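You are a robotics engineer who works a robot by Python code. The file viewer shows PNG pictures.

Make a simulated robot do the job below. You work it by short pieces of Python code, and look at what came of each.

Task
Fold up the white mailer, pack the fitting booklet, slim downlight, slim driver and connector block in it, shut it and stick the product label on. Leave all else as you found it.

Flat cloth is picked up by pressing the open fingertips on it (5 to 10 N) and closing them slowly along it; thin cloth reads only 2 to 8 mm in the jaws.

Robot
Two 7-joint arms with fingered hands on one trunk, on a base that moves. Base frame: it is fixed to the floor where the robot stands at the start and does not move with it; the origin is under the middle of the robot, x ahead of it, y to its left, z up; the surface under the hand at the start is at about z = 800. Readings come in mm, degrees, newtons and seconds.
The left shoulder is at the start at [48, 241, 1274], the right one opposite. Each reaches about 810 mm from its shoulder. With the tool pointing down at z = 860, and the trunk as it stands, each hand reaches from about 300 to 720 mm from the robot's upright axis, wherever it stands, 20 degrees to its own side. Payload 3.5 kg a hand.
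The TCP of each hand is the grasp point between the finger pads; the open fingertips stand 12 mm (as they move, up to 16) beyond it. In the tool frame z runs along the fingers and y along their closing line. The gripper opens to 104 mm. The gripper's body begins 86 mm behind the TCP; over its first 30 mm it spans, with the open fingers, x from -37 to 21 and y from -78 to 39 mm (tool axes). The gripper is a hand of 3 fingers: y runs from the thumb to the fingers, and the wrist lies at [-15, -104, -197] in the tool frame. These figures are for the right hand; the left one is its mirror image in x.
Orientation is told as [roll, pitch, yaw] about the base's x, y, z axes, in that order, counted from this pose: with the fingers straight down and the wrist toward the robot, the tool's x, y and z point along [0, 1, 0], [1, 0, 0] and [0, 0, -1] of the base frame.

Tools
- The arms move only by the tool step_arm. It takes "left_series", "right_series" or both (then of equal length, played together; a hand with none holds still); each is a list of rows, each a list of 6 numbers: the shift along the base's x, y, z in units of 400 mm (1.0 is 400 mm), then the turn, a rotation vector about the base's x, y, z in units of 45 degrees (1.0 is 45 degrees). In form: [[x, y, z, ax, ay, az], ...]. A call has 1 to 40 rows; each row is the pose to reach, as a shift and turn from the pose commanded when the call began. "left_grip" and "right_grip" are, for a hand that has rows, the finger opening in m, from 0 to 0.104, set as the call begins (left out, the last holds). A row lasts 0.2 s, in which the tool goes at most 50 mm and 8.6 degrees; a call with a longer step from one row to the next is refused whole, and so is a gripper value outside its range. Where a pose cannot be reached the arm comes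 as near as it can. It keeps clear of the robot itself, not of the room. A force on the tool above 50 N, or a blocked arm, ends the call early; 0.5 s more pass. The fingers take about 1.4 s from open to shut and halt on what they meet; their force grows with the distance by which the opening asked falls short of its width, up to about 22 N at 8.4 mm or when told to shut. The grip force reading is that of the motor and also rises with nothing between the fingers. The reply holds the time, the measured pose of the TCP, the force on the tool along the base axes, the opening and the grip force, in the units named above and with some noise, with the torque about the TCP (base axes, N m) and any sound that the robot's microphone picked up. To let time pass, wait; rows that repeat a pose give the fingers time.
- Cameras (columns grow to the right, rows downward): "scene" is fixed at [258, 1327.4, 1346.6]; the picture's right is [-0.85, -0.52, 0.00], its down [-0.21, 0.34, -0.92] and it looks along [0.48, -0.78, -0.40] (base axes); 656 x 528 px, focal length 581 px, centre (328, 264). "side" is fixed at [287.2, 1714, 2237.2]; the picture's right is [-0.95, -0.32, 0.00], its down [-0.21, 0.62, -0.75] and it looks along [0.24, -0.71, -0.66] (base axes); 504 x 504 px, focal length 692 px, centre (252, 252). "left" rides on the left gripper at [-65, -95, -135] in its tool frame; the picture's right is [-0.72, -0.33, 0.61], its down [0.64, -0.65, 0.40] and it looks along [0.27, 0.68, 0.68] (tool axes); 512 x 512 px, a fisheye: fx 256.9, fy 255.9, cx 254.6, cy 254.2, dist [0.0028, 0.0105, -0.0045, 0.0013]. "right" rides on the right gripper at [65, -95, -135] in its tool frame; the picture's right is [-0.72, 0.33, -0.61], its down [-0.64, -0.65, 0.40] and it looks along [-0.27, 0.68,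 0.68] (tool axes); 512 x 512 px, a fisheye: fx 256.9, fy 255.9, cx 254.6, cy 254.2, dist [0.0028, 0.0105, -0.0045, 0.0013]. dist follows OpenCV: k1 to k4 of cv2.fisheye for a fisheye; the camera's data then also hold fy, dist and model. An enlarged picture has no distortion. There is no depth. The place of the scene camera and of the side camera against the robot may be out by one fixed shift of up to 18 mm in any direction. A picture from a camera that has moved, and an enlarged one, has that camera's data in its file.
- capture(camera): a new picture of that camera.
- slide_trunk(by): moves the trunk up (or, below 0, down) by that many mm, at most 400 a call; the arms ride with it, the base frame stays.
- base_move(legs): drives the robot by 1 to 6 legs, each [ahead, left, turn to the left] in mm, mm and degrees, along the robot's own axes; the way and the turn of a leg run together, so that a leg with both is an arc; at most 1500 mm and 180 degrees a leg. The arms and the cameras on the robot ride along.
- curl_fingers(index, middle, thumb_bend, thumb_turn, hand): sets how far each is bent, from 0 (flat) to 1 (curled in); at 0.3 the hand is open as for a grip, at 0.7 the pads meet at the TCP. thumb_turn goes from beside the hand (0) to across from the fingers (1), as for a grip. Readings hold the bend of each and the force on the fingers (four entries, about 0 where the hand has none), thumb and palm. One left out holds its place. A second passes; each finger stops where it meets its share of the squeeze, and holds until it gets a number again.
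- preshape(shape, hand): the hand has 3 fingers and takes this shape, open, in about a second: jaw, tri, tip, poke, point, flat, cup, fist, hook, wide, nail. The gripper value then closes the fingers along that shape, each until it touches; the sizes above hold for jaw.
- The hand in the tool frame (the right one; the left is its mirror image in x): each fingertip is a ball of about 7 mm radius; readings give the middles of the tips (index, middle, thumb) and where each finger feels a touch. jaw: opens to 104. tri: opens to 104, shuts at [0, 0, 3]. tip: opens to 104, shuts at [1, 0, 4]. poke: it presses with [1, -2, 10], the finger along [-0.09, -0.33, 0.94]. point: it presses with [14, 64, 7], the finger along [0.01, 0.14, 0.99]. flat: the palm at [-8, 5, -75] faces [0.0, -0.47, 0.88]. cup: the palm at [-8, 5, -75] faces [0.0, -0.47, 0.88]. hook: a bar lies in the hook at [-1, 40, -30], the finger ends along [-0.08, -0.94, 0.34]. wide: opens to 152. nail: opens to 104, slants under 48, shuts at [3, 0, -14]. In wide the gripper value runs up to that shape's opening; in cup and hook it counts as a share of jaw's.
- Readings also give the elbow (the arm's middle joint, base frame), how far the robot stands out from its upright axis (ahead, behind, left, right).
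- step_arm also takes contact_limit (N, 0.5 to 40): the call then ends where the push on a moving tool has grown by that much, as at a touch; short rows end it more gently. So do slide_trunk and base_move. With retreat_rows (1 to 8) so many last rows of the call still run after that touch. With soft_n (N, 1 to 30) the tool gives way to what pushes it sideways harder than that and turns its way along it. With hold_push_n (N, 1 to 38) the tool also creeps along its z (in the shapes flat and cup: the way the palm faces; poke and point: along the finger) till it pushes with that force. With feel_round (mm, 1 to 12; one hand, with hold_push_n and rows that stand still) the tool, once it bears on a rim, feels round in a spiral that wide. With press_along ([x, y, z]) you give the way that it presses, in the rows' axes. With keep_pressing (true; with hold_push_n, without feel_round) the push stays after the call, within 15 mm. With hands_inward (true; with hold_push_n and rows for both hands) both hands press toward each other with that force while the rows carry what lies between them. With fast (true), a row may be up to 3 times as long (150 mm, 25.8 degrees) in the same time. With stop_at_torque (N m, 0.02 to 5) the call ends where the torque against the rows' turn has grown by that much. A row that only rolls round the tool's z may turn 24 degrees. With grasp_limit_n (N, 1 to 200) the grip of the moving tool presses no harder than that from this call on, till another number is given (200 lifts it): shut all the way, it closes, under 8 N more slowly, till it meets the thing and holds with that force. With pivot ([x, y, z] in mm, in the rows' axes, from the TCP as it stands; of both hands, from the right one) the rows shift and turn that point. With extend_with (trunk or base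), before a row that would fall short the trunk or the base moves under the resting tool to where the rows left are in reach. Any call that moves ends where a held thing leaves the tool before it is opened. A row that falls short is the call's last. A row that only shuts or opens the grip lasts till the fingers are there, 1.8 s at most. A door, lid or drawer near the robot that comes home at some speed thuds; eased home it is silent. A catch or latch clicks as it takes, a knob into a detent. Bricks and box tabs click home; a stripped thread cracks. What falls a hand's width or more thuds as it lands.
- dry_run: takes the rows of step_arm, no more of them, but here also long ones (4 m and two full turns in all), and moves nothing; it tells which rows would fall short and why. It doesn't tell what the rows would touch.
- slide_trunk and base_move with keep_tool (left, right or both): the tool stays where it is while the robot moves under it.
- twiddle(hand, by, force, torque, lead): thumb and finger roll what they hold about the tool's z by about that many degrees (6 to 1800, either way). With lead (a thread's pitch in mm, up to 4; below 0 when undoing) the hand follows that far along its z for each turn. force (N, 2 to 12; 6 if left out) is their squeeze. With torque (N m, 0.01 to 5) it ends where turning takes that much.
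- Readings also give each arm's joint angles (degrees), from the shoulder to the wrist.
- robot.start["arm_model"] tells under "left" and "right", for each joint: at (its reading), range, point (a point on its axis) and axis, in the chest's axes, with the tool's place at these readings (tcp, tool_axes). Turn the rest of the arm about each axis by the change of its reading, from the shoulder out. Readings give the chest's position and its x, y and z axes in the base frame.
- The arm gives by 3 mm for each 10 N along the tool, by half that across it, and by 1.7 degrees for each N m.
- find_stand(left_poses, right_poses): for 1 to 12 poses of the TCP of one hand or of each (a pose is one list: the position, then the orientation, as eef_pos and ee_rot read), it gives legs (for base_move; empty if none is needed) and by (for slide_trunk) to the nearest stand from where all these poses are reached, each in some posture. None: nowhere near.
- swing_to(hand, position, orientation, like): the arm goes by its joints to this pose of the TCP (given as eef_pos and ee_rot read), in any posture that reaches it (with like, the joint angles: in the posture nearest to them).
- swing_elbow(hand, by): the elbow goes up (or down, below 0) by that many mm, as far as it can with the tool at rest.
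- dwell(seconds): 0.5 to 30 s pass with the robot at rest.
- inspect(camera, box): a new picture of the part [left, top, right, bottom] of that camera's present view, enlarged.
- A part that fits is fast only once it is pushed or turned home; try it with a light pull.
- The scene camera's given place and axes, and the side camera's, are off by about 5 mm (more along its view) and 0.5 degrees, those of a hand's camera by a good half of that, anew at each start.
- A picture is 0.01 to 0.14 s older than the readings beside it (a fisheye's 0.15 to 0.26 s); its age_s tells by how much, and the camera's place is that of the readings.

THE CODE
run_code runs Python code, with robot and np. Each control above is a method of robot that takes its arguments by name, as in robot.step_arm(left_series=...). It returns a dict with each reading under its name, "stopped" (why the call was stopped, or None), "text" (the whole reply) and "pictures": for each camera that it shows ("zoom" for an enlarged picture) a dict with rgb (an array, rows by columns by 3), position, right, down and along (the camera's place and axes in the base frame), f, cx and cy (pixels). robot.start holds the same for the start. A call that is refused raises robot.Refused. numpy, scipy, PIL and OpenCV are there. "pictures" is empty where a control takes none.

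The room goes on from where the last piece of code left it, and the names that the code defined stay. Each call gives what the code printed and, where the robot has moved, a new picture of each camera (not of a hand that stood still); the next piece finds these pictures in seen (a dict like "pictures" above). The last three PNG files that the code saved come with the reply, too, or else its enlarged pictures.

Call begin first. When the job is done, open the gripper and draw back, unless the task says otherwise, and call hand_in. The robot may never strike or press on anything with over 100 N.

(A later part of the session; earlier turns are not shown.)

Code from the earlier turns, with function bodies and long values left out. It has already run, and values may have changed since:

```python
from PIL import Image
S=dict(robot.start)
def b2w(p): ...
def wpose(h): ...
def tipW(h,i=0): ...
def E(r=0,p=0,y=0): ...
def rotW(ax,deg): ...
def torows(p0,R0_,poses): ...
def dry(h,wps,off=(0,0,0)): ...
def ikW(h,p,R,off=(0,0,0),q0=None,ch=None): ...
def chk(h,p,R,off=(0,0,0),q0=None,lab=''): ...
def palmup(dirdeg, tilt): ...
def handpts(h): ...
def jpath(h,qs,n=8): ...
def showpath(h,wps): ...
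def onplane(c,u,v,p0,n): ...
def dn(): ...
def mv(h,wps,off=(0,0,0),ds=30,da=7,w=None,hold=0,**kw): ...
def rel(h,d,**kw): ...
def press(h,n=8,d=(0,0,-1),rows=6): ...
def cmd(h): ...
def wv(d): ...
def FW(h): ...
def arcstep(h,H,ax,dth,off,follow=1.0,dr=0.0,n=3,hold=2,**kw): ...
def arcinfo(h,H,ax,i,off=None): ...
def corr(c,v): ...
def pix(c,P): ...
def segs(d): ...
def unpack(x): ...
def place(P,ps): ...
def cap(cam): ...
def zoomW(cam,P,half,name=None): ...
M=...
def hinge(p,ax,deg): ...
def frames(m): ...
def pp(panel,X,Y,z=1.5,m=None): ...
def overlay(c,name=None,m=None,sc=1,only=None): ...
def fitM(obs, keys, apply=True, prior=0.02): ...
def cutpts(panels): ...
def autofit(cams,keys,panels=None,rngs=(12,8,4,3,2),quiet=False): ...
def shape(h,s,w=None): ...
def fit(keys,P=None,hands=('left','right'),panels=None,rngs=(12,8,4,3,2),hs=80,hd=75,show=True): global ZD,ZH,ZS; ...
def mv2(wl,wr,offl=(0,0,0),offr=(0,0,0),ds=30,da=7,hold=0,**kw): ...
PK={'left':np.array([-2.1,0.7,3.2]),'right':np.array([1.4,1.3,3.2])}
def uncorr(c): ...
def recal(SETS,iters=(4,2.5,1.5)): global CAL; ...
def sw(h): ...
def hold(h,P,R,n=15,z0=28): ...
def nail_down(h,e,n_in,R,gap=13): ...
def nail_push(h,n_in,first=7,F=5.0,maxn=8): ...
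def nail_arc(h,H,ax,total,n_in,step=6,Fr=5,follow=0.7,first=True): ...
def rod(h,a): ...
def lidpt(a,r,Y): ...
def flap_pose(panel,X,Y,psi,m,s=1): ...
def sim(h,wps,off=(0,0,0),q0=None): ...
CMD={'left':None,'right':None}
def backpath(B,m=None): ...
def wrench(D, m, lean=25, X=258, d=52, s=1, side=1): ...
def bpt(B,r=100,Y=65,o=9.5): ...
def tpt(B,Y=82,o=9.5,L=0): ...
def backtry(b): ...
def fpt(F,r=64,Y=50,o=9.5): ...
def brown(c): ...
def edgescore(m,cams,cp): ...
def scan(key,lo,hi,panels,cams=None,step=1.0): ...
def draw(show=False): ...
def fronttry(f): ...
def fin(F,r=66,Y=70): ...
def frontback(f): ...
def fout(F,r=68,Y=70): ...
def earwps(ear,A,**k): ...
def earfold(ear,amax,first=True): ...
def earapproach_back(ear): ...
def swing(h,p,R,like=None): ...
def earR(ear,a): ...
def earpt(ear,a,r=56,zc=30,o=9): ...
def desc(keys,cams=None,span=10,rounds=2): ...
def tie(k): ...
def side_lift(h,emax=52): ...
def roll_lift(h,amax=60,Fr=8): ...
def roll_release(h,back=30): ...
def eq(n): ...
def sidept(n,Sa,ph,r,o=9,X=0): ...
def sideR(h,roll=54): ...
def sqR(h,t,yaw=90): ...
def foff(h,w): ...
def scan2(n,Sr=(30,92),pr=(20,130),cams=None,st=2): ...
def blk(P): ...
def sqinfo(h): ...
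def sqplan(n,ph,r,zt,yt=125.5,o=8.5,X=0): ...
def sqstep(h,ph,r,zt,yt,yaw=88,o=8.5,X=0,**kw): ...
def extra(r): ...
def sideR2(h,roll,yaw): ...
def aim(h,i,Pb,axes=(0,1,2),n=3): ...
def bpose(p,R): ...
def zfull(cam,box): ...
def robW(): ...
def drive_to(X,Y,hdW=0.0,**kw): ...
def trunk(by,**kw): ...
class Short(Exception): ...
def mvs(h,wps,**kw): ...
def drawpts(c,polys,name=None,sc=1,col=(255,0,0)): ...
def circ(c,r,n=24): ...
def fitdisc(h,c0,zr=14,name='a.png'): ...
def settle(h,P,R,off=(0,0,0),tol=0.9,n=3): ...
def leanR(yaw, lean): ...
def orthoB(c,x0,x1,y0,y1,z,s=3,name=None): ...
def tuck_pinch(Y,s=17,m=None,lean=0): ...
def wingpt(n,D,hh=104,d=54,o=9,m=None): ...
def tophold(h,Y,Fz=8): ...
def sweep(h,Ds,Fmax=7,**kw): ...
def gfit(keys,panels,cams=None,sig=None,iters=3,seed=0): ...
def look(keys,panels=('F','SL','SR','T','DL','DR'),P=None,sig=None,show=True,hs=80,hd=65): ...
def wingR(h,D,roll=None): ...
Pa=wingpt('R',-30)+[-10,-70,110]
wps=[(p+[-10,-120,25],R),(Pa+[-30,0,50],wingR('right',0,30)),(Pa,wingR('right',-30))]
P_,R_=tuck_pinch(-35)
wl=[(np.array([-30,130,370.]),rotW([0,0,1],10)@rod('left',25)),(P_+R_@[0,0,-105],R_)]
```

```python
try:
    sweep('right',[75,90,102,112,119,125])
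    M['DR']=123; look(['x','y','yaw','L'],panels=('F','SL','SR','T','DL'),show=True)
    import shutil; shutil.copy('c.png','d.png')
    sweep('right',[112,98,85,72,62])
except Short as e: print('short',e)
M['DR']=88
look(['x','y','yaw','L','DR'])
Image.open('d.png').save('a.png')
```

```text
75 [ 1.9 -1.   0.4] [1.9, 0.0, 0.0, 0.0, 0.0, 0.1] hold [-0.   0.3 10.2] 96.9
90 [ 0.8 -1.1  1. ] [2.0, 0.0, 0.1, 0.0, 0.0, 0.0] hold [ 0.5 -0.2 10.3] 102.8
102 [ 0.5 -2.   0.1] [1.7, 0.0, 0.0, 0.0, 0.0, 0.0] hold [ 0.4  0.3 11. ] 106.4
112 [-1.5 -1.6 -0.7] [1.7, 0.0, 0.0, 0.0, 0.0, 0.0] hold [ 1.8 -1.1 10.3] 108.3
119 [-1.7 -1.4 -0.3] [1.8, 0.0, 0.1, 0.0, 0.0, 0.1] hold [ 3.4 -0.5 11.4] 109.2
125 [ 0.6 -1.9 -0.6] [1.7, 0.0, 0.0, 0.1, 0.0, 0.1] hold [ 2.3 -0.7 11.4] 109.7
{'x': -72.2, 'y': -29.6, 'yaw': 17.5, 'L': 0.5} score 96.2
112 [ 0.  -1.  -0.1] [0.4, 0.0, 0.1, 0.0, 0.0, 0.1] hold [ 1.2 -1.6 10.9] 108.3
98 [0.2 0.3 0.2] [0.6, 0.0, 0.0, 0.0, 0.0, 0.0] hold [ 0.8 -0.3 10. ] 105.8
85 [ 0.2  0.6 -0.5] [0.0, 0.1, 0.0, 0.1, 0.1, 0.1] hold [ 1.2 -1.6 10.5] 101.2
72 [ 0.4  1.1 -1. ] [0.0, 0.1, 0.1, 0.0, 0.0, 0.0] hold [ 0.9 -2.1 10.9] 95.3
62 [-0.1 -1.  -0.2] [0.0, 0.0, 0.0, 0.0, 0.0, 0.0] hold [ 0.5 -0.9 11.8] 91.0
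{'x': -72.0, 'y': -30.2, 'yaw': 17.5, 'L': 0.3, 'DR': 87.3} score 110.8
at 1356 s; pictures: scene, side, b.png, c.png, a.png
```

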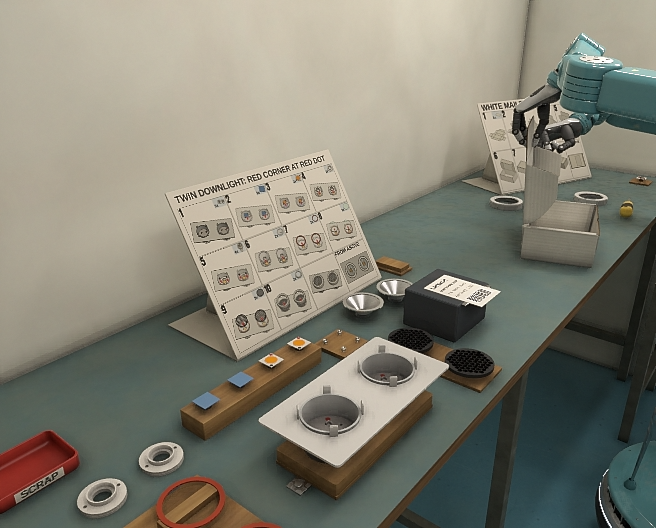

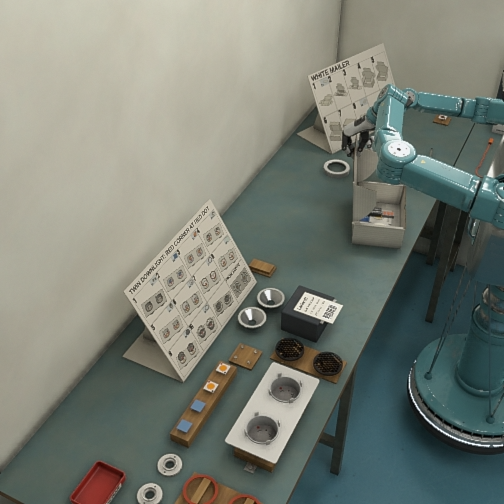

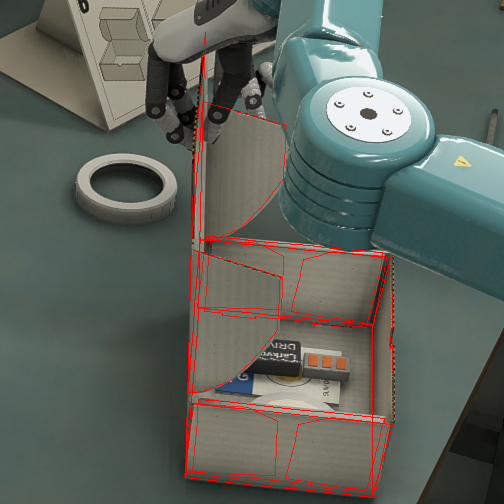

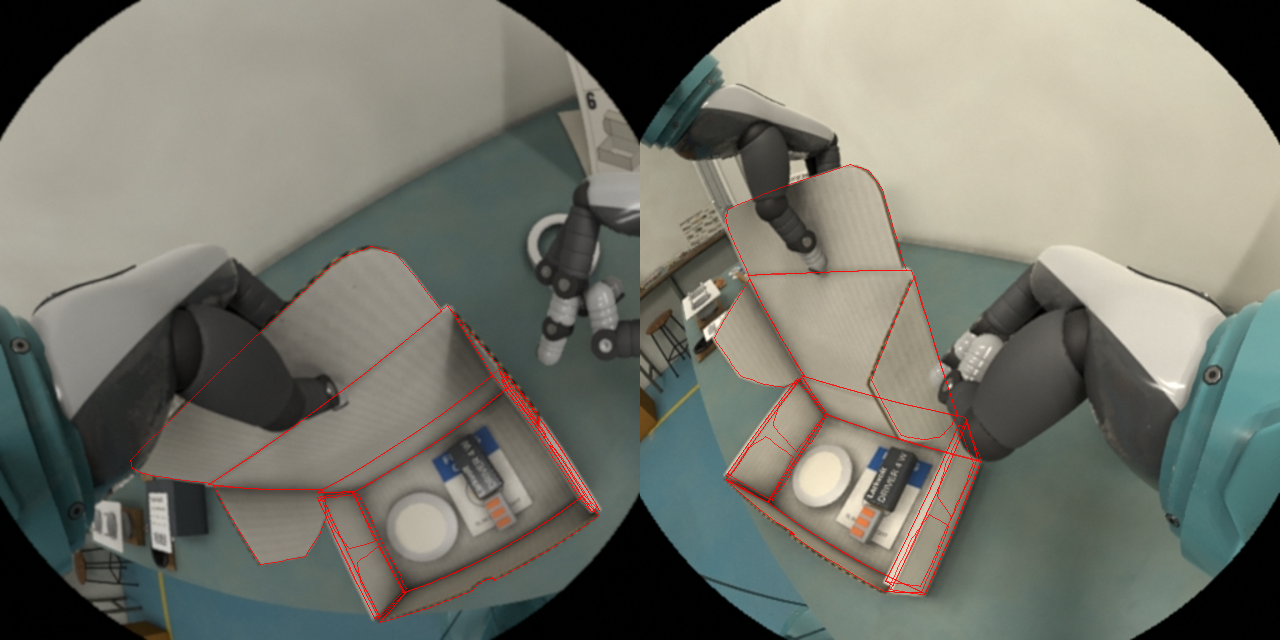

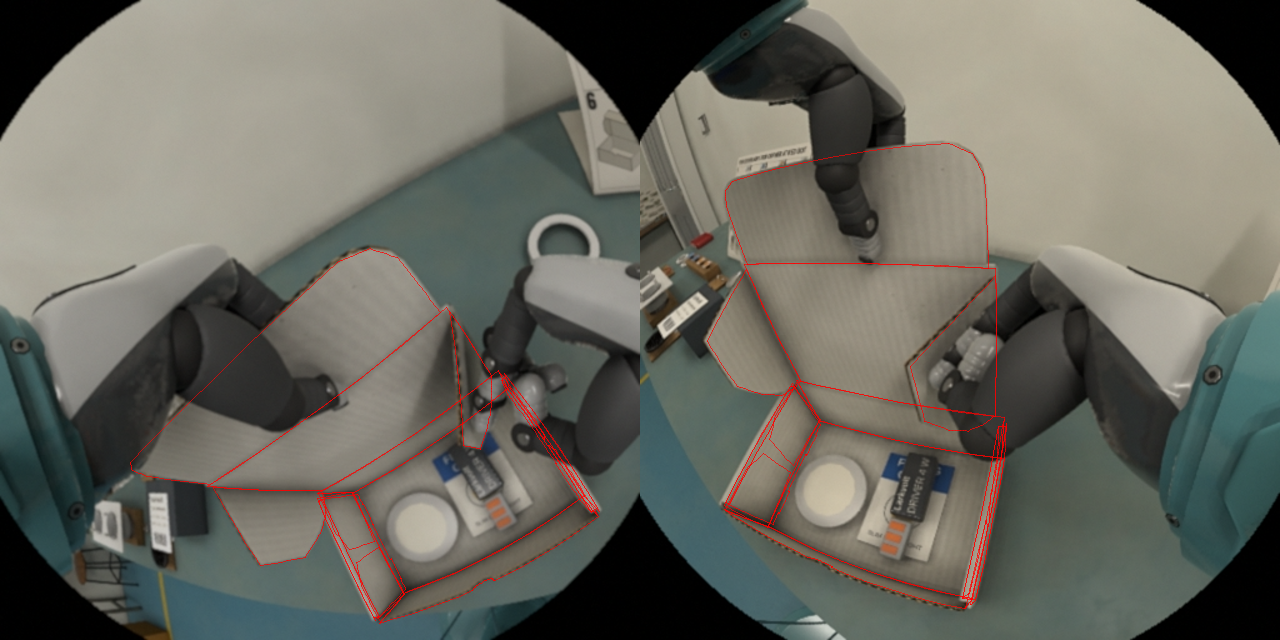

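```python
p,R=cmd('right')
mvs('right',[(p+[15,-40,10],R)],ds=20)
CMD['left']=None
rel('left',[0,0,0],w=30,hold=5); sw('left')
M['T']=0; M['L']=0
look(['x','y','yaw','L','T','DR'],show=False)
YB=lambda: frames(M)['floor'][:3,1]
def tuckarc(T,Y=-35,s=61):
    L=-6*T/95; P,_=tuck_pinch(Y,s,dict(M,T=T,L=L))
    _,R0_=tuck_pinch(Y,s,dict(M,T=0,L=0))
    phi=np.interp(T,[0,20,95],[0,20,64])
    return P,rotW(YB(),-phi)@R0_
sim('left',[tuckarc(T) for T in (0,20,40,60,80,95)],off=(0,0,3))
showpath('left',[tuckarc(T) for T in (0,40,95)])
```

```text
left [29.1, -31.0, 236.8] rpy [0.1, 5.5, 17.7] F [0.5, 0.2, 0.2] w 26.8 tips [[51.2, -29.5, 230.7], [45.6, -13.2, 231.0], [6.6, -38.2, 235.4]] ff [0.1, 0.1, 0.0, 0.0] q [103, 2, -85, 77, 62, -97, 89] elb [-150.0, 214.0, 410.0]
{'x': -72.5, 'y': -29.8, 'yaw': 17.3, 'L': 0.8, 'T': -0.9, 'DR': 87.8} score 105.7
[ 34. -33. 287.] [ 0.  5. 17.] err 0.0 0.0 q [ 108.    1.  -82.   73.   65. -100.   85.] elb [-159.  208.  439.] wr [-53. -45. 495.]
[ 18. -38. 285.] [ -0. -15.  17.] err 0.0 0.0 q [ 109.    1.  -89.   91.   50. -104.  100.] elb [-159.  209.  441.] wr [-132.  -69.  451.]
[  4. -43. 277.] [  0. -27.  17.] err 0.0 0.0 q [ 109.   -2.  -95.   98.   42. -110.  109.] elb [-160.  195.  439.] wr [-176.  -83.  409.]
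[ -7. -46. 263.] [ -0. -38.  17.] err 0.0 0.0 q [ 112.   -7. -106.  102.   37. -114.  120.] elb [-166.  169.  445.] wr [-209.  -93.  355.]
[-13. -48. 245.] [ -0. -50.  17.] err 0.0 0.0 q [ 119.  -18. -122.  101.   42. -114.  137.] elb [-189.  117.  467.] wr [-229.  -99.  293.]
[-14. -48. 230.] [  0. -59.  17.] err 5.9 3.9 q [ 119.  -22. -130.  101.   41. -114.  143.] elb [-195.  100.  461.] wr [-230.  -90.  258.]
[ 34. -33. 287.] [ 0.  5. 17.] cam [ -26. -120.  429.] wrist [-53. -45. 492.]
[  4. -43. 277.] [  0. -27.  17.] cam [-116. -148.  354.] wrist [-174.  -82.  406.]
[-14. -48. 230.] [  0. -59.  17.] cam [-152. -159.  218.] wrist [-231. -100.  242.]
at 1360 s; pictures: scene, right, left, side, a.png, b.png
```

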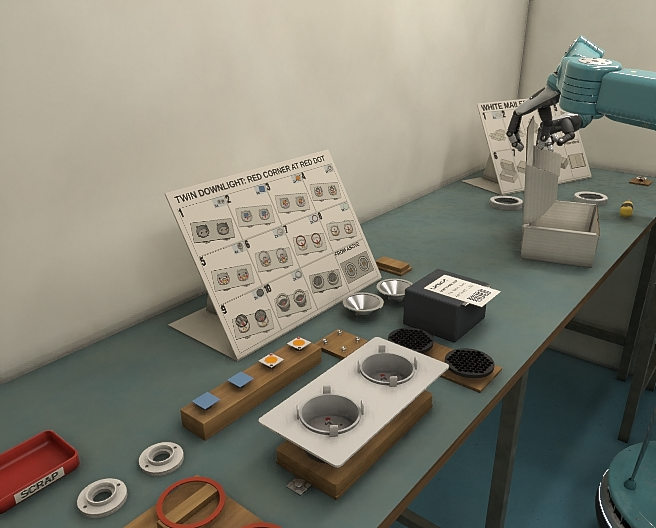

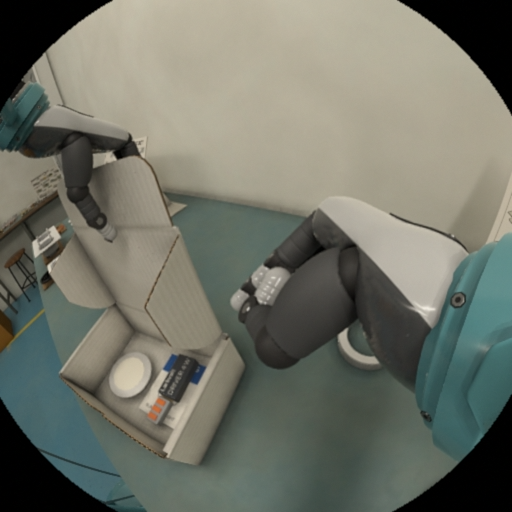

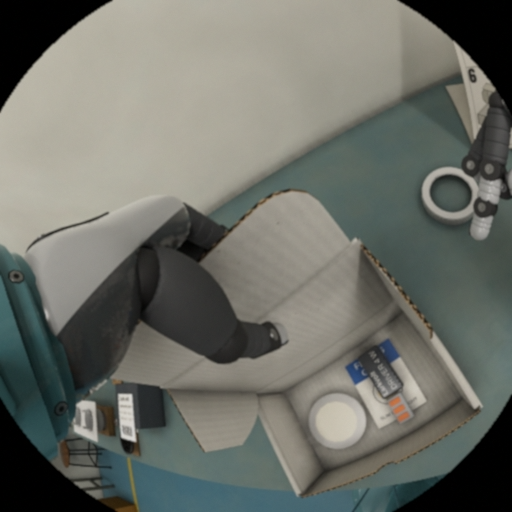

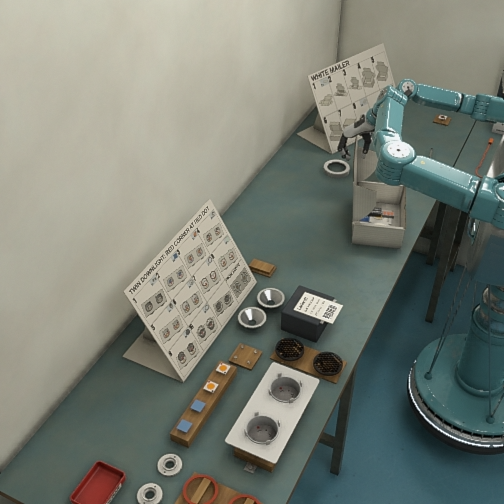

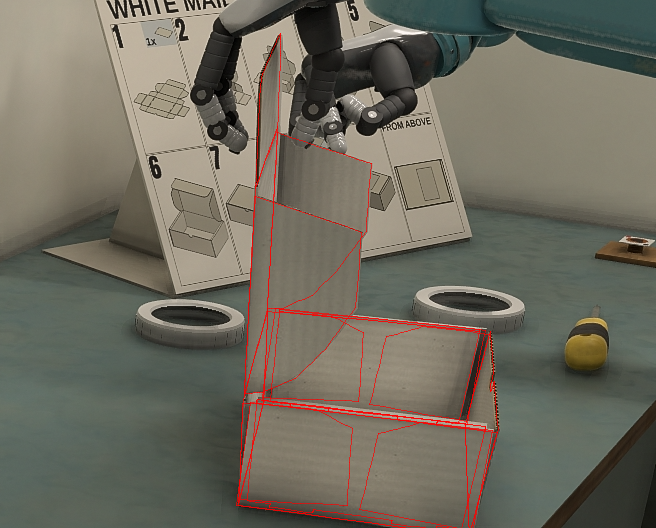

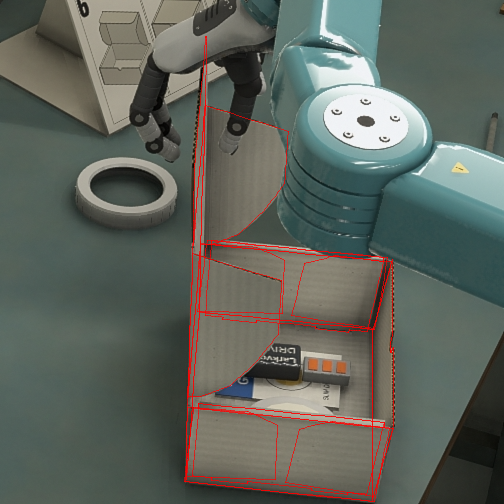

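```python
def tuckarc(T,Y=10,s=60,lean=0):
    L=-6*T/95; P,_=tuck_pinch(Y,s,dict(M,T=T,L=L))
    _,R0_=tuck_pinch(Y,s,dict(M,T=0,L=0))
    phi=np.interp(T,[0,20,95],[0,20,64])
    R=rotW(YB(),-phi)@R0_
    return P,rotW(R[:,1],-lean)@R
for Y,lean in [(10,0),(30,0),(10,15),(10,25),(30,20)]:
    print(Y,lean); sim('left',[tuckarc(T,Y,60,lean) for T in (0,40,70,95)],off=(0,0,3))
def bW(X,Y,z): return pp('floor',X,Y,z)
print('closing poses')
for Y in (-70,-30,0,40):
  for pit in (-25,-5):
    chk('left',bW(-38,Y,123),rotW(YB(),pit)@E(0,0,M['yaw']),lab=f'Y{Y} p{pit}')
print('backstop')
for Y in (-95,):
    chk('right',bW(92,Y,55),wingR('right',0),PK['right'])
for lean in (0,10):
    chk('right',bW(92,-20,62),rotW(YB(),lean)@E(0,0,M['yaw']+90),PK['right'])
    chk('right',bW(92,-20,62),rotW(YB(),lean)@E(0,0,M['yaw']+60),PK['right'])
print(robot.start['arm_model']['left'].keys() if isinstance(robot.start['arm_model']['left'],dict) else '')
am=robot.start['arm_model']['left']
print([j['range'] for j in am['joints']] if 'joints' in am else am)
```

```text
10 0
[ 21.  10. 286.] [ 0.  5. 17.] err 0.0 0.0 q [ 107.   10.  -81.   85.   66. -102.   87.] elb [-158.  256.  436.] wr [-67.  -2. 494.]
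[ -9.   0. 276.] [  0. -27.  17.] err 0.0 0.0 q [ 108.    6.  -94.  109.   41. -113.  110.] elb [-157.  237.  434.] wr [-189.  -40.  408.]
[-24.  -4. 254.] [  0. -44.  17.] err 0.0 0.0 q [ 121.   -7. -118.  113.   43. -114.  136.] elb [-177.  169.  484.] wr [-233.  -54.  324.]
[-27.  -5. 230.] [  0. -59.  17.] err 4.1 2.7 q [ 125.  -22. -134.  111.   48. -114.  154.] elb [-203.  101.  486.] wr [-244.  -51.  255.]
30 0
[ 15.  29. 286.] [ 0.  5. 17.] err 0.0 0.0 q [ 107.   14.  -81.   89.   66. -102.   88.] elb [-160.  276.  434.] wr [-73.  17. 494.]
[-15.  20. 276.] [  0. -27.  17.] err 0.0 0.0 q [ 108.   10.  -94.  114.   41. -114.  111.] elb [-158.  256.  434.] wr [-194.  -21.  408.]
[-29.  15. 254.] [  0. -44.  17.] err 0.0 0.0 q [ 123.   -5. -120.  118.   45. -114.  139.] elb [-179.  180.  494.] wr [-239.  -35.  324.]
[-33.  14. 230.] [  0. -59.  17.] err 3.5 2.3 q [ 127.  -22. -136.  115.   50. -114.  158.] elb [-206.  102.  494.] wr [-250.  -34.  254.]
10 15
[ 21.  10. 286.] [-15.   5.  17.] err 0.0 0.0 q [102.  19. -76.  97.  62. -94.  96.] elb [-163.  305.  411.] wr [-83.  47. 484.]
[ -9.   0. 276.] [-15. -27.  17.] err 0.0 0.0 q [ 103.   16.  -91.  120.   30. -106.  115.] elb [-159.  288.  406.] wr [-199.   11.  398.]
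[-24.  -4. 254.] [-15. -44.  17.] err 0.0 0.0 q [ 111.    6. -114.  124.   20. -114.  133.] elb [-158.  236.  436.] wr [-241.   -2.  317.]
[-27.  -5. 230.] [-15. -59.  17.] err 0.0 0.0 q [ 125.  -21. -140.  119.   36. -114.  167.] elb [-200.  108.  488.] wr [-253.   -6.  238.]
10 25
[ 21.  10. 286.] [-25.   5.  17.] err 0.0 0.0 q [ 98.  25. -73. 104.  59. -87. 102.] elb [-170.  334.  389.] wr [-93.  77. 469.]
[ -9.   0. 276.] [-25. -27.  17.] err 0.0 0.0 q [ 97.  22. -88. 126.  22. -99. 116.] elb [-166.  321.  377.] wr [-203.   43.  385.]
[-24.  -4. 254.] [-25. -44.  17.] err 0.0 0.0 q [  95.   17. -104.  129.   -2. -109.  120.] elb [-160.  293.  361.] wr [-241.   31.  306.]
[-27.  -5. 230.] [-25. -59.  17.] err 0.0 0.0 q [  89.   13. -115.  123.  -25. -114.  118.] elb [-162.  277.  323.] wr [-251.   28.  231.]
30 20
[ 15.  29. 286.] [-20.   5.  17.] err 0.0 0.0 q [100.  26. -74. 104.  61. -91.  99.] elb [-172.  339.  399.] wr [-94.  82. 477.]
[-15.  20. 276.] [-20. -27.  17.] err 0.0 0.0 q [  99.   23.  -89.  127.   26. -103.  115.] elb [-167.  323.  389.] wr [-207.   46.  392.]
[-29.  15. 254.] [-20. -44.  17.] err 0.0 0.0 q [  98.   16. -106.  130.    3. -114.  121.] elb [-159.  291.  375.] wr [-248.   34.  312.]
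[-33.  14. 230.] [-20. -59.  17.] err 0.0 0.0 q [  79.   17. -106.  125.  -33. -114.  104.] elb [-178.  295.  278.] wr [-259.   30.  235.]
closing poses
Y-70 p-25 left err 0.0 0.0 q [  93.  -20. -110.   92.   37. -114.  128.] elbow [-183.  107.  346.] wrist [-262. -147.  258.]
Y-70 p-5 left err 0.0 0.0 q [  91.  -11.  -98.   92.   47. -105.  118.] elbow [-168.  145.  345.] wrist [-208. -130.  310.]
Y-30 p-25 left err 0.0 0.0 q [  98.  -16. -114.  103.   43. -114.  137.] elbow [-172.  126.  372.] wrist [-274. -108.  258.]
Y-30 p-5 left err 0.0 0.0 q [  91.   -5.  -98.  103.   46. -109.  121.] elbow [-160.  180.  341.] wrist [-220.  -91.  310.]
Y0 p-25 left err 0.0 0.0 q [ 102.  -13. -117.  111.   46. -114.  143.] elbow [-167.  140.  387.] wrist [-283.  -80.  258.]
Y0 p-5 left err 0.0 0.0 q [  91.    0.  -98.  110.   46. -111.  123.] elbow [-157.  206.  338.] wrist [-229.  -63.  310.]
Y40 p-25 left err 0.0 0.0 q [ 105.  -10. -120.  120.   48. -114.  150.] elbow [-163.  158.  403.] wrist [-295.  -42.  258.]
Y40 p-5 left err 0.0 0.0 q [  90.    7.  -98.  119.   45. -113.  125.] elbow [-157.  241.  335.] wrist [-241.  -25.  310.]
backstop
 right err 0.0 0.0 q [ 52.  29. -47.  65. 107. -51.  -5.] elbow [-252. -377.  198.] wrist [  12. -294.  156.]
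 right err 0.0 0.0 q [ 75.   7. -65.  48.  94. -79. -75.] elbow [-171. -261.  276.] wrist [  68. -117.  263.]
 right err 0.0 0.0 q [ 71.  19. -69.  74.  81. -61. -33.] elbow [-188. -322.  259.] wrist [  14. -128.  262.]
 right err 1.8 0.8 q [ 83.  -9. -61.  12.  94. -89. -88.] elbow [-168. -177.  317.] wrist [  97. -108.  258.]
 right err 0.0 0.0 q [ 75.  12. -68.  59.  88. -70. -36.] elbow [-175. -287.  273.] wrist [  48. -118.  266.]
dict_keys(['at', 'range', 'point', 'axis', 'slides', 'tcp', 'tool_axes'])
{'at': [0.34, 38.92, 7.63, 143.27, 34.06, -96.72, 26.41], 'range': [[-66.0, 170.0], [-23.0, 147.0], [-147.0, 147.0], [2.0, 144.0], [-164.0, 164.0], [-115.0, 115.0], [-172.0, 172.0]], 'point': [[20.0, 173.5, 0.0], [20.0, 240.5, 0.0], [20.4, 297.4, -70.4], [49.8, 433.0, -232.1], [125.2, 406.8, -183.1], [236.6, 323.1, -54.9], [273.1, 323.1, -96.1]], 'axis': [[0.0, -1.0, 0.0], [1.0, 0.0, 0.0059], [-0.0046, -0.6283, 0.778], [0.1364, -0.7711, -0.6219], [-0.5887, 0.4418, -0.6769], [-0.3332, -0.8956, -0.2947], [-0.6625, 0.0, 0.749]], 'slides': [False, False, False, False, False, False, False], 'tcp': [356.2, 308.0, -243.4], 'tool_axes': [[0.0, 1.0, 0.0], [0.9969, 0.0, 0.0783], [0.0783, 0.0, -0.9969]]}
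at 1360 s; pictures: none, as the robot has not moved
```

```python
print(S['trunk travel left (down, up)'], b2w(S['chest position']))
CMD['left']=None
p,R=wpose('left'); 
mvs('left',[(p+R@[0,0,-100],R)],ds=20,w=40)
trunk(-100,keep_tool='both'); sw('left'); sw('right')
for Y,lean in [(-20,0),(10,0),(10,15)]:
    print(Y,lean); sim('left',[tuckarc(T,Y,60,lean) for T in (0,40,70,95)],off=(0,0,3))
for Y in (-70,-30,0):
  for pit in (-25,-5):
    chk('left',bW(-38,Y,123),rotW(YB(),pit)@E(0,0,M['yaw']),lab=f'Y{Y} p{pit}')
chk('right',bW(92,-95,55),wingR('right',0),PK['right'])
for lean in (0,10):
    chk('right',bW(92,-20,62),rotW(YB(),lean)@E(0,0,M['yaw']+90),PK['right'])
    chk('right',bW(92,-20,62),rotW(YB(),lean)@E(0,0,M['yaw']+60),PK['right'])
```

```text
[-280.0, 474.0] [-475.01038895   -8.07034021  385.9       ]
stop None [] chest [-440.   -6.  289.] [ 0.238 -0.031  0.971] [-180.0, 574.0]
left [36.7, -27.5, 336.4] rpy [0.1, 5.5, 17.7] F [-0.1, 0.2, -0.1] w 37.2 tips [[63.6, -24.9, 329.5], [58.4, -8.5, 329.3], [8.8, -35.4, 336.1]] ff [0.0, 0.0, 0.0, 0.0] q [129, -4, -72, 61, 72, -111, 76] elb [-156.0, 189.0, 420.0]
right [31.1, -192.8, 198.3] rpy [54.4, -0.1, 19.3] F [-0.1, -0.0, 0.2] w 0.0 tips [[31.6, -189.2, 198.6], [40.9, -235.3, 218.4], [37.4, -222.2, 226.7]] ff [0.1, 0.1, 0.0, 0.0] q [70, 56, -40, 96, 111, -62, 27] elb [-255.0, -486.0, 201.0]
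-20 0
[ 30. -19. 286.] [ 0.  5. 17.] err 0.0 0.0 q [ 123.    2.  -74.   75.   71. -110.   83.] elb [-138.  217.  390.] wr [-58. -30. 494.]
[ -0. -28. 276.] [  0. -27.  17.] err 0.0 0.0 q [ 129.    1.  -88.  103.   56. -114.  107.] elb [-149.  210.  413.] wr [-180.  -68.  408.]
[-15. -33. 254.] [  0. -44.  17.] err 0.0 0.0 q [ 139.   -8. -106.  111.   55. -114.  128.] elb [-177.  164.  449.] wr [-224.  -82.  324.]
[-18. -34. 230.] [  0. -59.  17.] err 0.7 0.5 q [ 146.  -22. -121.  112.   58. -114.  145.] elb [-211.   99.  455.] wr [-237.  -85.  246.]
10 0
[ 21.  10. 286.] [ 0.  5. 17.] err 0.0 0.0 q [ 122.    7.  -73.   82.   72. -112.   85.] elb [-137.  247.  386.] wr [-67.  -2. 494.]
[ -9.   0. 276.] [  0. -27.  17.] err 0.0 0.0 q [ 131.    6.  -89.  110.   58. -114.  110.] elb [-152.  237.  422.] wr [-189.  -40.  408.]
[-24.  -4. 254.] [  0. -44.  17.] err 0.0 0.0 q [ 142.   -4. -107.  119.   57. -114.  131.] elb [-181.  185.  461.] wr [-233.  -54.  324.]
[-27.  -5. 230.] [  0. -59.  17.] err 0.0 0.0 q [ 149.  -20. -122.  119.   60. -114.  151.] elb [-217.  107.  468.] wr [-247.  -58.  244.]
10 15
[ 21.  10. 286.] [-15.   5.  17.] err 0.0 0.0 q [ 116.   16.  -67.   95.   70. -105.   95.] elb [-134.  292.  359.] wr [-83.  47. 484.]
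[ -9.   0. 276.] [-15. -27.  17.] err 0.0 0.0 q [ 119.   14.  -79.  121.   45. -113.  111.] elb [-134.  281.  367.] wr [-199.   11.  398.]
[-24.  -4. 254.] [-15. -44.  17.] err 0.0 0.0 q [ 133.    6. -103.  130.   40. -114.  133.] elb [-155.  240.  427.] wr [-241.   -2.  317.]
[-27.  -5. 230.] [-15. -59.  17.] err 0.0 0.0 q [ 147.  -13. -125.  130.   44. -114.  159.] elb [-199.  143.  469.] wr [-253.   -6.  238.]
Y-70 p-25 left err 0.3 0.2 q [ 121.  -22. -104.  101.   61. -114.  135.] elbow [-162.   96.  358.] wrist [-262. -146.  258.]
Y-70 p-5 left err 0.0 0.0 q [ 109.  -13.  -89.   98.   60. -114.  121.] elbow [-135.  140.  311.] wrist [-208. -130.  310.]
Y-30 p-25 left err 0.0 0.0 q [ 125.  -18. -105.  112.   65. -114.  142.] elbow [-158.  117.  376.] wrist [-274. -108.  258.]
Y-30 p-5 left err 0.0 0.0 q [ 112.   -6.  -90.  109.   64. -114.  126.] elbow [-128.  172.  324.] wrist [-220.  -91.  310.]
Y0 p-25 left err 0.0 0.0 q [ 127.  -14. -106.  119.   67. -114.  147.] elbow [-155.  133.  387.] wrist [-283.  -80.  258.]
Y0 p-5 left err 0.0 0.0 q [ 113.   -2.  -91.  116.   67. -114.  130.] elbow [-125.  196.  331.] wrist [-229.  -63.  310.]
 right err 0.0 0.0 q [ 60.  41. -48.  89. 102. -49.  18.] elbow [-232. -429.  132.] wrist [  12. -294.  156.]
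 right err 0.0 0.0 q [ 86.  15. -62.  71.  97. -84. -57.] elbow [-133. -302.  204.] wrist [  68. -117.  262.]
 right err 0.0 0.0 q [ 84.  25. -66.  90.  83. -70. -19.] elbow [-148. -348.  200.] wrist [  14. -128.  262.]
 right err 0.0 0.0 q [ 88.   8. -62.  55.  99. -93. -59.] elbow [-126. -265.  216.] wrist [ 101. -107.  257.]
 right err 0.0 0.0 q [ 87.  19. -66.  78.  90. -77. -21.] elbow [-136. -320.  209.] wrist [  48. -118.  266.]
at 1364 s; pictures: scene, left, side
```

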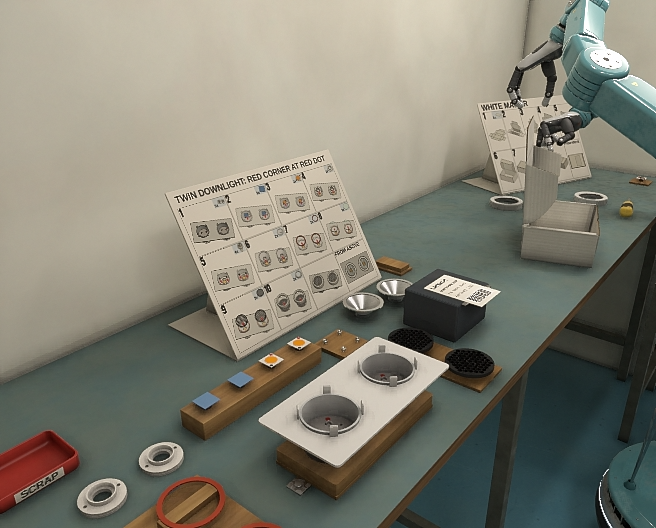

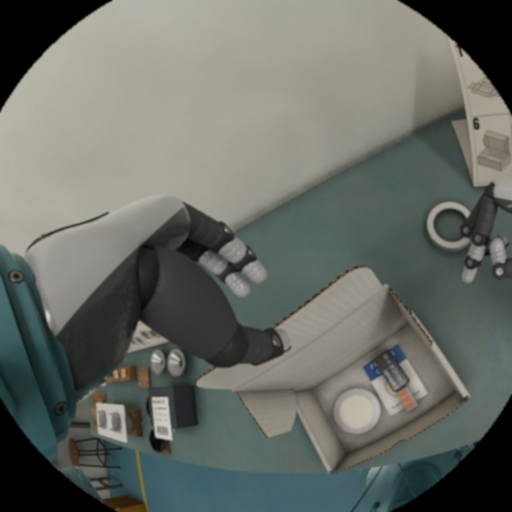

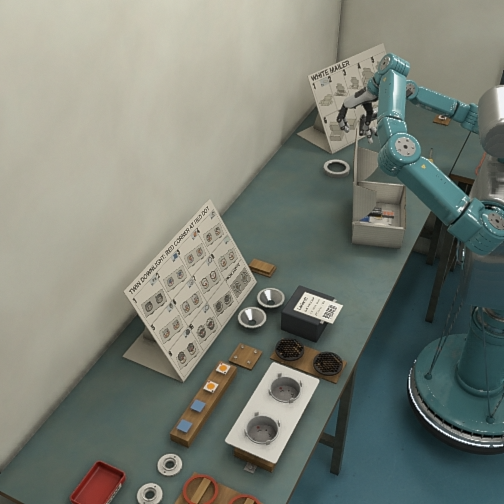

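```python
for dx,dy in [(80,0),(110,0),(100,60)]:
    d=np.array([dx,dy,0.]); print('---',d)
    sim('left',[(tuckarc(T,0,60,10)[0]+d,tuckarc(T,0,60,10)[1]) for T in (0,40,70,95)],off=(0,0,3))
    for Y in (-60,-10):
      for pit in (-25,):
        chk('left',bW(-38,Y,123)+d,rotW(YB(),pit)@E(0,0,M['yaw']),lab=f'Y{Y} p{pit}')
    chk('right',bW(92,-95,55)+d,wingR('right',0),PK['right'])
    chk('right',bW(92,-20,62)+d,rotW(YB(),5)@E(0,0,M['yaw']+60),PK['right'])
```

```text
--- [80.  0.  0.]
[104.   0. 286.] [-10.   5.  17.] err 0.0 0.0 q [120.   6. -72.  65.  67. -98.  76.] elb [-132.  237.  374.] wr [  6.  22. 489.]
[ 74.  -9. 276.] [-10. -27.  17.] err 0.0 0.0 q [ 118.   10.  -83.  101.   41. -102.   99.] elb [-130.  261.  363.] wr [-113.  -16.  403.]
[ 59. -14. 254.] [-10. -44.  17.] err 0.0 0.0 q [ 117.    8.  -95.  111.   23. -110.  109.] elb [-127.  247.  353.] wr [-157.  -29.  320.]
[ 56. -15. 230.] [-10. -59.  17.] err 0.0 0.0 q [  94.    7.  -90.  113.  -18. -114.   89.] elb [-123.  243.  231.] wr [-169.  -33.  241.]
Y-60 p-25 left err 0.0 0.0 q [ 110.  -14.  -99.   93.   42. -113.  117.] elbow [-137.  134.  308.] wrist [-185. -137.  258.]
Y-10 p-25 left err 0.0 0.0 q [ 114.   -7. -102.  107.   47. -114.  125.] elbow [-129.  172.  329.] wrist [-200.  -89.  258.]
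 right err 0.0 0.0 q [ 71.  28. -47.  60. 106. -58.   3.] elbow [-178. -368.  149.] wrist [  92. -294.  156.]
 right err 0.0 0.0 q [ 91.  10. -65.  52.  91. -75. -39.] elbow [-123. -272.  229.] wrist [ 111. -123.  265.]
--- [110.   0.   0.]
[134.   0. 286.] [-10.   5.  17.] err 0.0 0.0 q [120.   1. -74.  53.  66. -93.  70.] elb [-134.  215.  378.] wr [ 36.  22. 489.]
[104.  -9. 276.] [-10. -27.  17.] err 0.0 0.0 q [118.  10. -83.  94.  39. -98.  95.] elb [-129.  257.  359.] wr [-83. -16. 403.]
[ 89. -14. 254.] [-10. -44.  17.] err 0.0 0.0 q [ 116.    8.  -95.  106.   21. -104.  106.] elb [-125.  250.  345.] wr [-127.  -29.  320.]
[ 86. -15. 230.] [-10. -59.  17.] err 0.0 0.0 q [ 114.    5. -107.  107.    5. -110.  113.] elb [-122.  233.  327.] wr [-139.  -33.  241.]
Y-60 p-25 left err 0.0 0.0 q [ 109.  -13. -100.   88.   40. -108.  113.] elbow [-135.  138.  307.] wrist [-155. -137.  258.]
Y-10 p-25 left err 0.0 0.0 q [ 109.   -5.  -99.  102.   39. -113.  116.] elbow [-124.  183.  305.] wrist [-170.  -89.  258.]
 right err 0.0 0.0 q [ 76.  21. -46.  44. 107. -62.  -5.] elbow [-155. -334.  167.] wrist [ 122. -294.  156.]
 right err 0.1 0.0 q [ 95.   1. -63.  30.  92. -77. -52.] elbow [-120. -223.  252.] wrist [ 141. -123.  265.]
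--- [100.  60.   0.]
[124.  60. 286.] [-10.   5.  17.] err 0.0 0.0 q [118.  13. -72.  67.  67. -96.  71.] elb [-134.  278.  368.] wr [ 26.  82. 489.]
[ 94.  51. 276.] [-10. -27.  17.] err 0.0 0.0 q [115.  21. -80. 106.  39. -99.  93.] elb [-136.  315.  346.] wr [-93.  44. 403.]
[ 79.  46. 254.] [-10. -44.  17.] err 0.0 0.0 q [ 113.   20.  -92.  117.   17. -105.  102.] elb [-132.  311.  330.] wr [-137.   31.  320.]
[ 76.  45. 230.] [-10. -59.  17.] err 0.0 0.0 q [ 111.   17. -105.  119.   -2. -111.  109.] elb [-126.  297.  312.] wr [-149.   27.  241.]
Y-60 p-25 left err 0.0 0.0 q [ 109.   -2.  -99.  104.   38. -113.  116.] elbow [-122.  196.  304.] wrist [-165.  -77.  258.]
Y-10 p-25 left err 0.0 0.0 q [ 111.    6. -101.  116.   41. -114.  120.] elbow [-120.  238.  316.] wrist [-180.  -29.  258.]
 right err 0.0 0.0 q [ 75.  18. -50.  51. 103. -55.   3.] elbow [-155. -319.  158.] wrist [ 112. -234.  156.]
 right err 0.2 0.1 q [ 97. -10. -63.  20.  91. -74. -52.] elbow [-128. -169.  264.] wrist [131. -63. 265.]
at 1364 s; pictures: none, as the robot has not moved
```

```python
print(robW())
drive_to(-614,-6,0.0,keep_tool='both'); sw('left'); sw('right')
look(['x','y','yaw','L','T'],show=True)
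sim('left',[tuckarc(T,0,60,10) for T in (0,40,70,95)],off=(0,0,3))
```

```text
(array([-523.86834604,   -6.23185482]), 0.20000000000000018)
stop None ['cut short: leg 1'] (array([-589.79720674,   -9.5658205 ]), 0.2999999999999998) chest [-504.   -6.  289.]
left [37.5, -26.2, 336.8] rpy [0.2, 5.7, 18.1] F [0.1, -0.2, 0.2] w 37.2 tips [[64.4, -23.4, 329.8], [59.1, -7.1, 329.6], [9.7, -34.3, 336.6]] ff [0.0, 0.1, 0.1, 0.0] q [131, -16, -74, 27, 67, -101, 56] elb [-236.0, 124.0, 414.0]
right [31.3, -189.6, 197.9] rpy [54.5, -0.1, 19.4] F [-0.1, -0.5, -0.1] w 0.0 tips [[31.7, -186.0, 198.2], [41.2, -232.1, 217.9], [37.6, -219.1, 226.2]] ff [0.1, 0.0, 0.0, 0.0] q [78, 44, -42, 76, 108, -68, 19] elb [-267.0, -447.0, 204.0]
{'x': -71.4, 'y': -32.1, 'yaw': 17.5, 'L': 0.7, 'T': -0.7} score 90.0
[ 25.  -2. 286.] [-10.   5.  17.] err 0.0 0.0 q [ 119.    7.  -71.   70.   66. -100.   79.] elb [-195.  243.  371.] wr [-73.  19. 489.]
[ -5. -11. 276.] [-10. -27.  17.] err 0.0 0.0 q [ 118.   10.  -82.  104.   41. -106.  100.] elb [-193.  259.  363.] wr [-192.  -18.  403.]
[-19. -16. 254.] [-10. -44.  17.] err 0.0 0.0 q [ 118.    7.  -95.  114.   24. -113.  110.] elb [-190.  243.  354.] wr [-235.  -32.  320.]
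[-23. -17. 230.] [-10. -59.  17.] err 0.0 0.0 q [ 131.   -4. -120.  115.   27. -114.  134.] elb [-212.  186.  407.] wr [-248.  -36.  241.]
at 1367 s; pictures: scene, side, a.png, b.png, c.png
```

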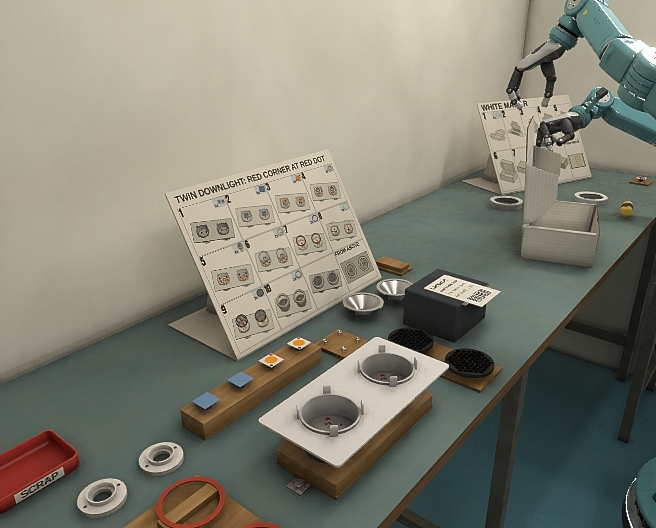

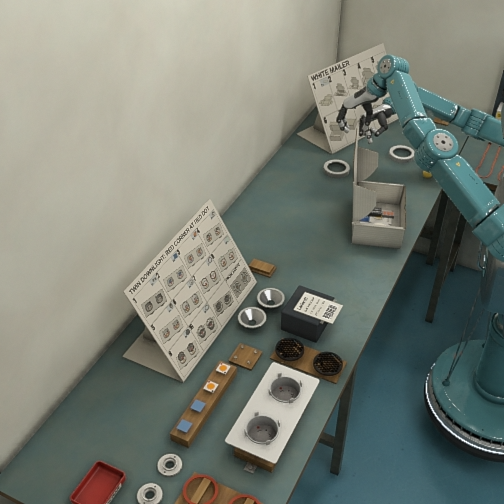

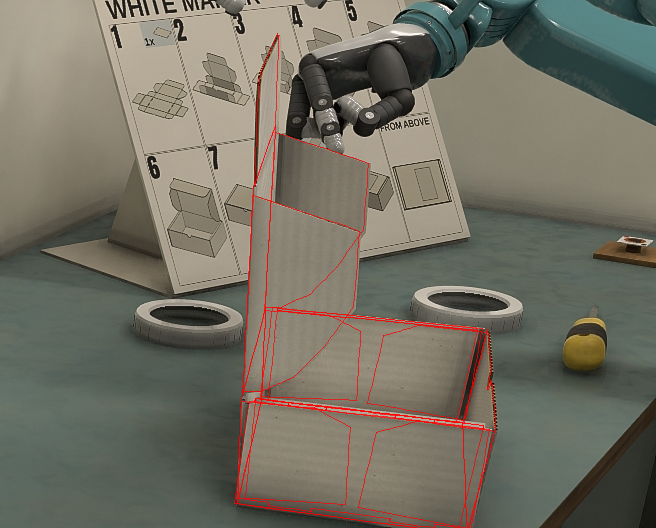

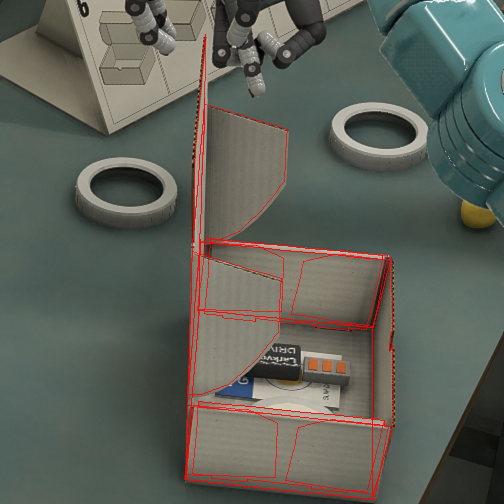

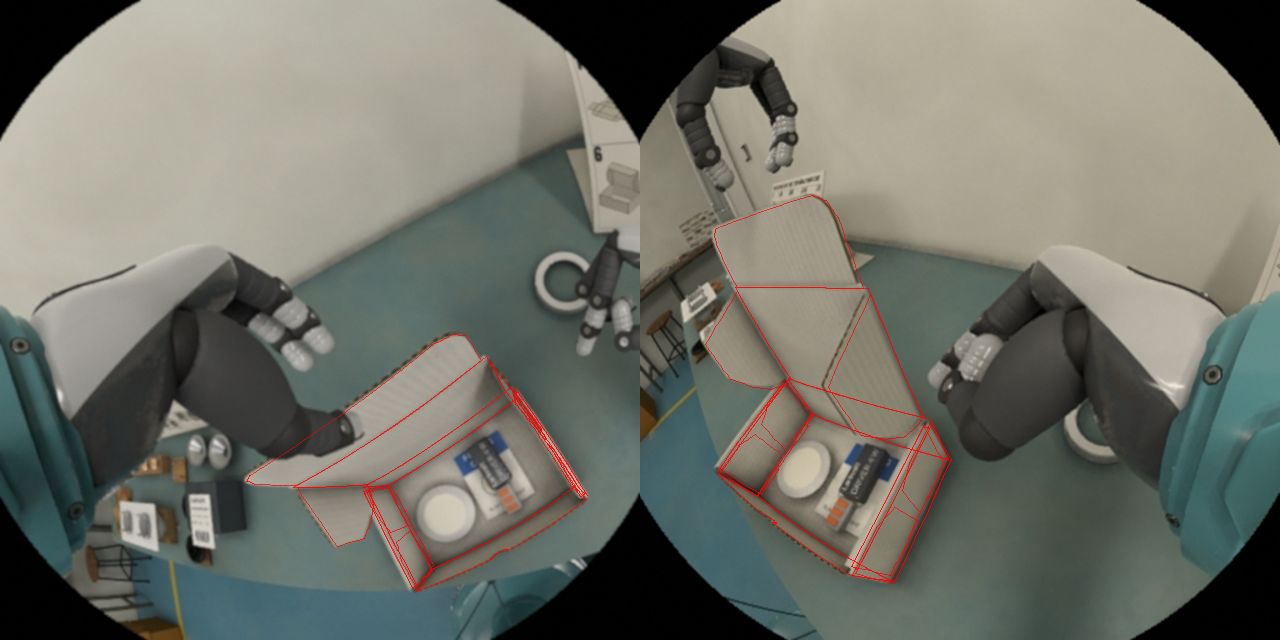

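```python
M['L']=0.3; M['T']=0
P0,Rp=tuckarc(0,5,60,12)
mvs('left',[(P0+Rp@[0,0,-35],Rp)],off=(0,0,3),ds=15); sw('left')
drive_to(-612,-9,0.0,keep_tool='both'); sw('left')
look(['x','y','yaw','L','T'],show=False)
def tuckarc(T,Y=5,s=60,lean=12):
    L=L0-6*T/95; P,_=tuck_pinch(Y,s,dict(M,T=T,L=L))
    _,R0_=tuck_pinch(Y,s,dict(M,T=0,L=0))
    phi=np.interp(T,[0,20,95],[0,20,62])
    R=rotW(YB(),-phi)@R0_
    return P,rotW(R[:,1],-lean)@R
L0=M['L']
P0,Rp=tuckarc(0)
mvs('left',[(P0,Rp)],off=(0,0,3),ds=10,hold=2)
settle('left',P0,Rp,off=(0,0,3))
rel('left',[0,0,0],w=0,hold=7); sw('left')
print([blk(tipW('left',i)).round(1) for i in range(3)], blk(P0).round(1))
```

```text
left [23.4, 9.8, 322.0] rpy [-11.9, 4.8, 17.3] F [-0.1, 0.2, 0.7] w 37.2 tips [[50.8, 11.6, 316.7], [45.5, 27.5, 312.9], [-4.3, 1.5, 321.2]] ff [0.0, 0.0, 0.0, 0.0] q [125, 9, -75, 69, 73, -97, 79] elb [-208.0, 255.0, 400.0]
stop None [] (array([-611.10299542,  -10.15179708]), -0.2999999999999998) chest [-525.   -7.  289.]
left [23.7, 11.4, 320.2] rpy [-12.1, 5.3, 17.5] F [0.4, -0.2, -0.8] w 37.2 tips [[51.0, 13.2, 314.7], [45.7, 29.1, 310.8], [-4.0, 3.0, 319.6]] ff [0.1, 0.0, 0.0, 0.0] q [125, 7, -75, 62, 72, -96, 74] elb [-223.0, 240.0, 399.0]
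{'x': -70.7, 'y': -34.9, 'yaw': 17.5, 'L': 0.3, 'T': 0.1} score 80.8
settle err [0.3 0.4 0.4]
left [22.5, -0.1, 287.7] rpy [-12.1, 4.7, 17.5] F [-0.7, 0.3, -0.1] w 0.2 tips [[26.8, -6.6, 284.5], [21.9, 11.5, 280.6], [14.3, -2.9, 285.2]] ff [14.3, 7.1, 21.2, 0.0] q [121, 8, -76, 67, 70, -94, 79] elb [-218.0, 243.0, 381.0]
[array([101.5,  -2.3, 284.5]), array([102.3,  16.4, 280.6]), array([ 90.7,   4.9, 285.2])] [ 99.4   5.  285.7]
at 1375 s; pictures: scene, left, side, a.png, b.png
```

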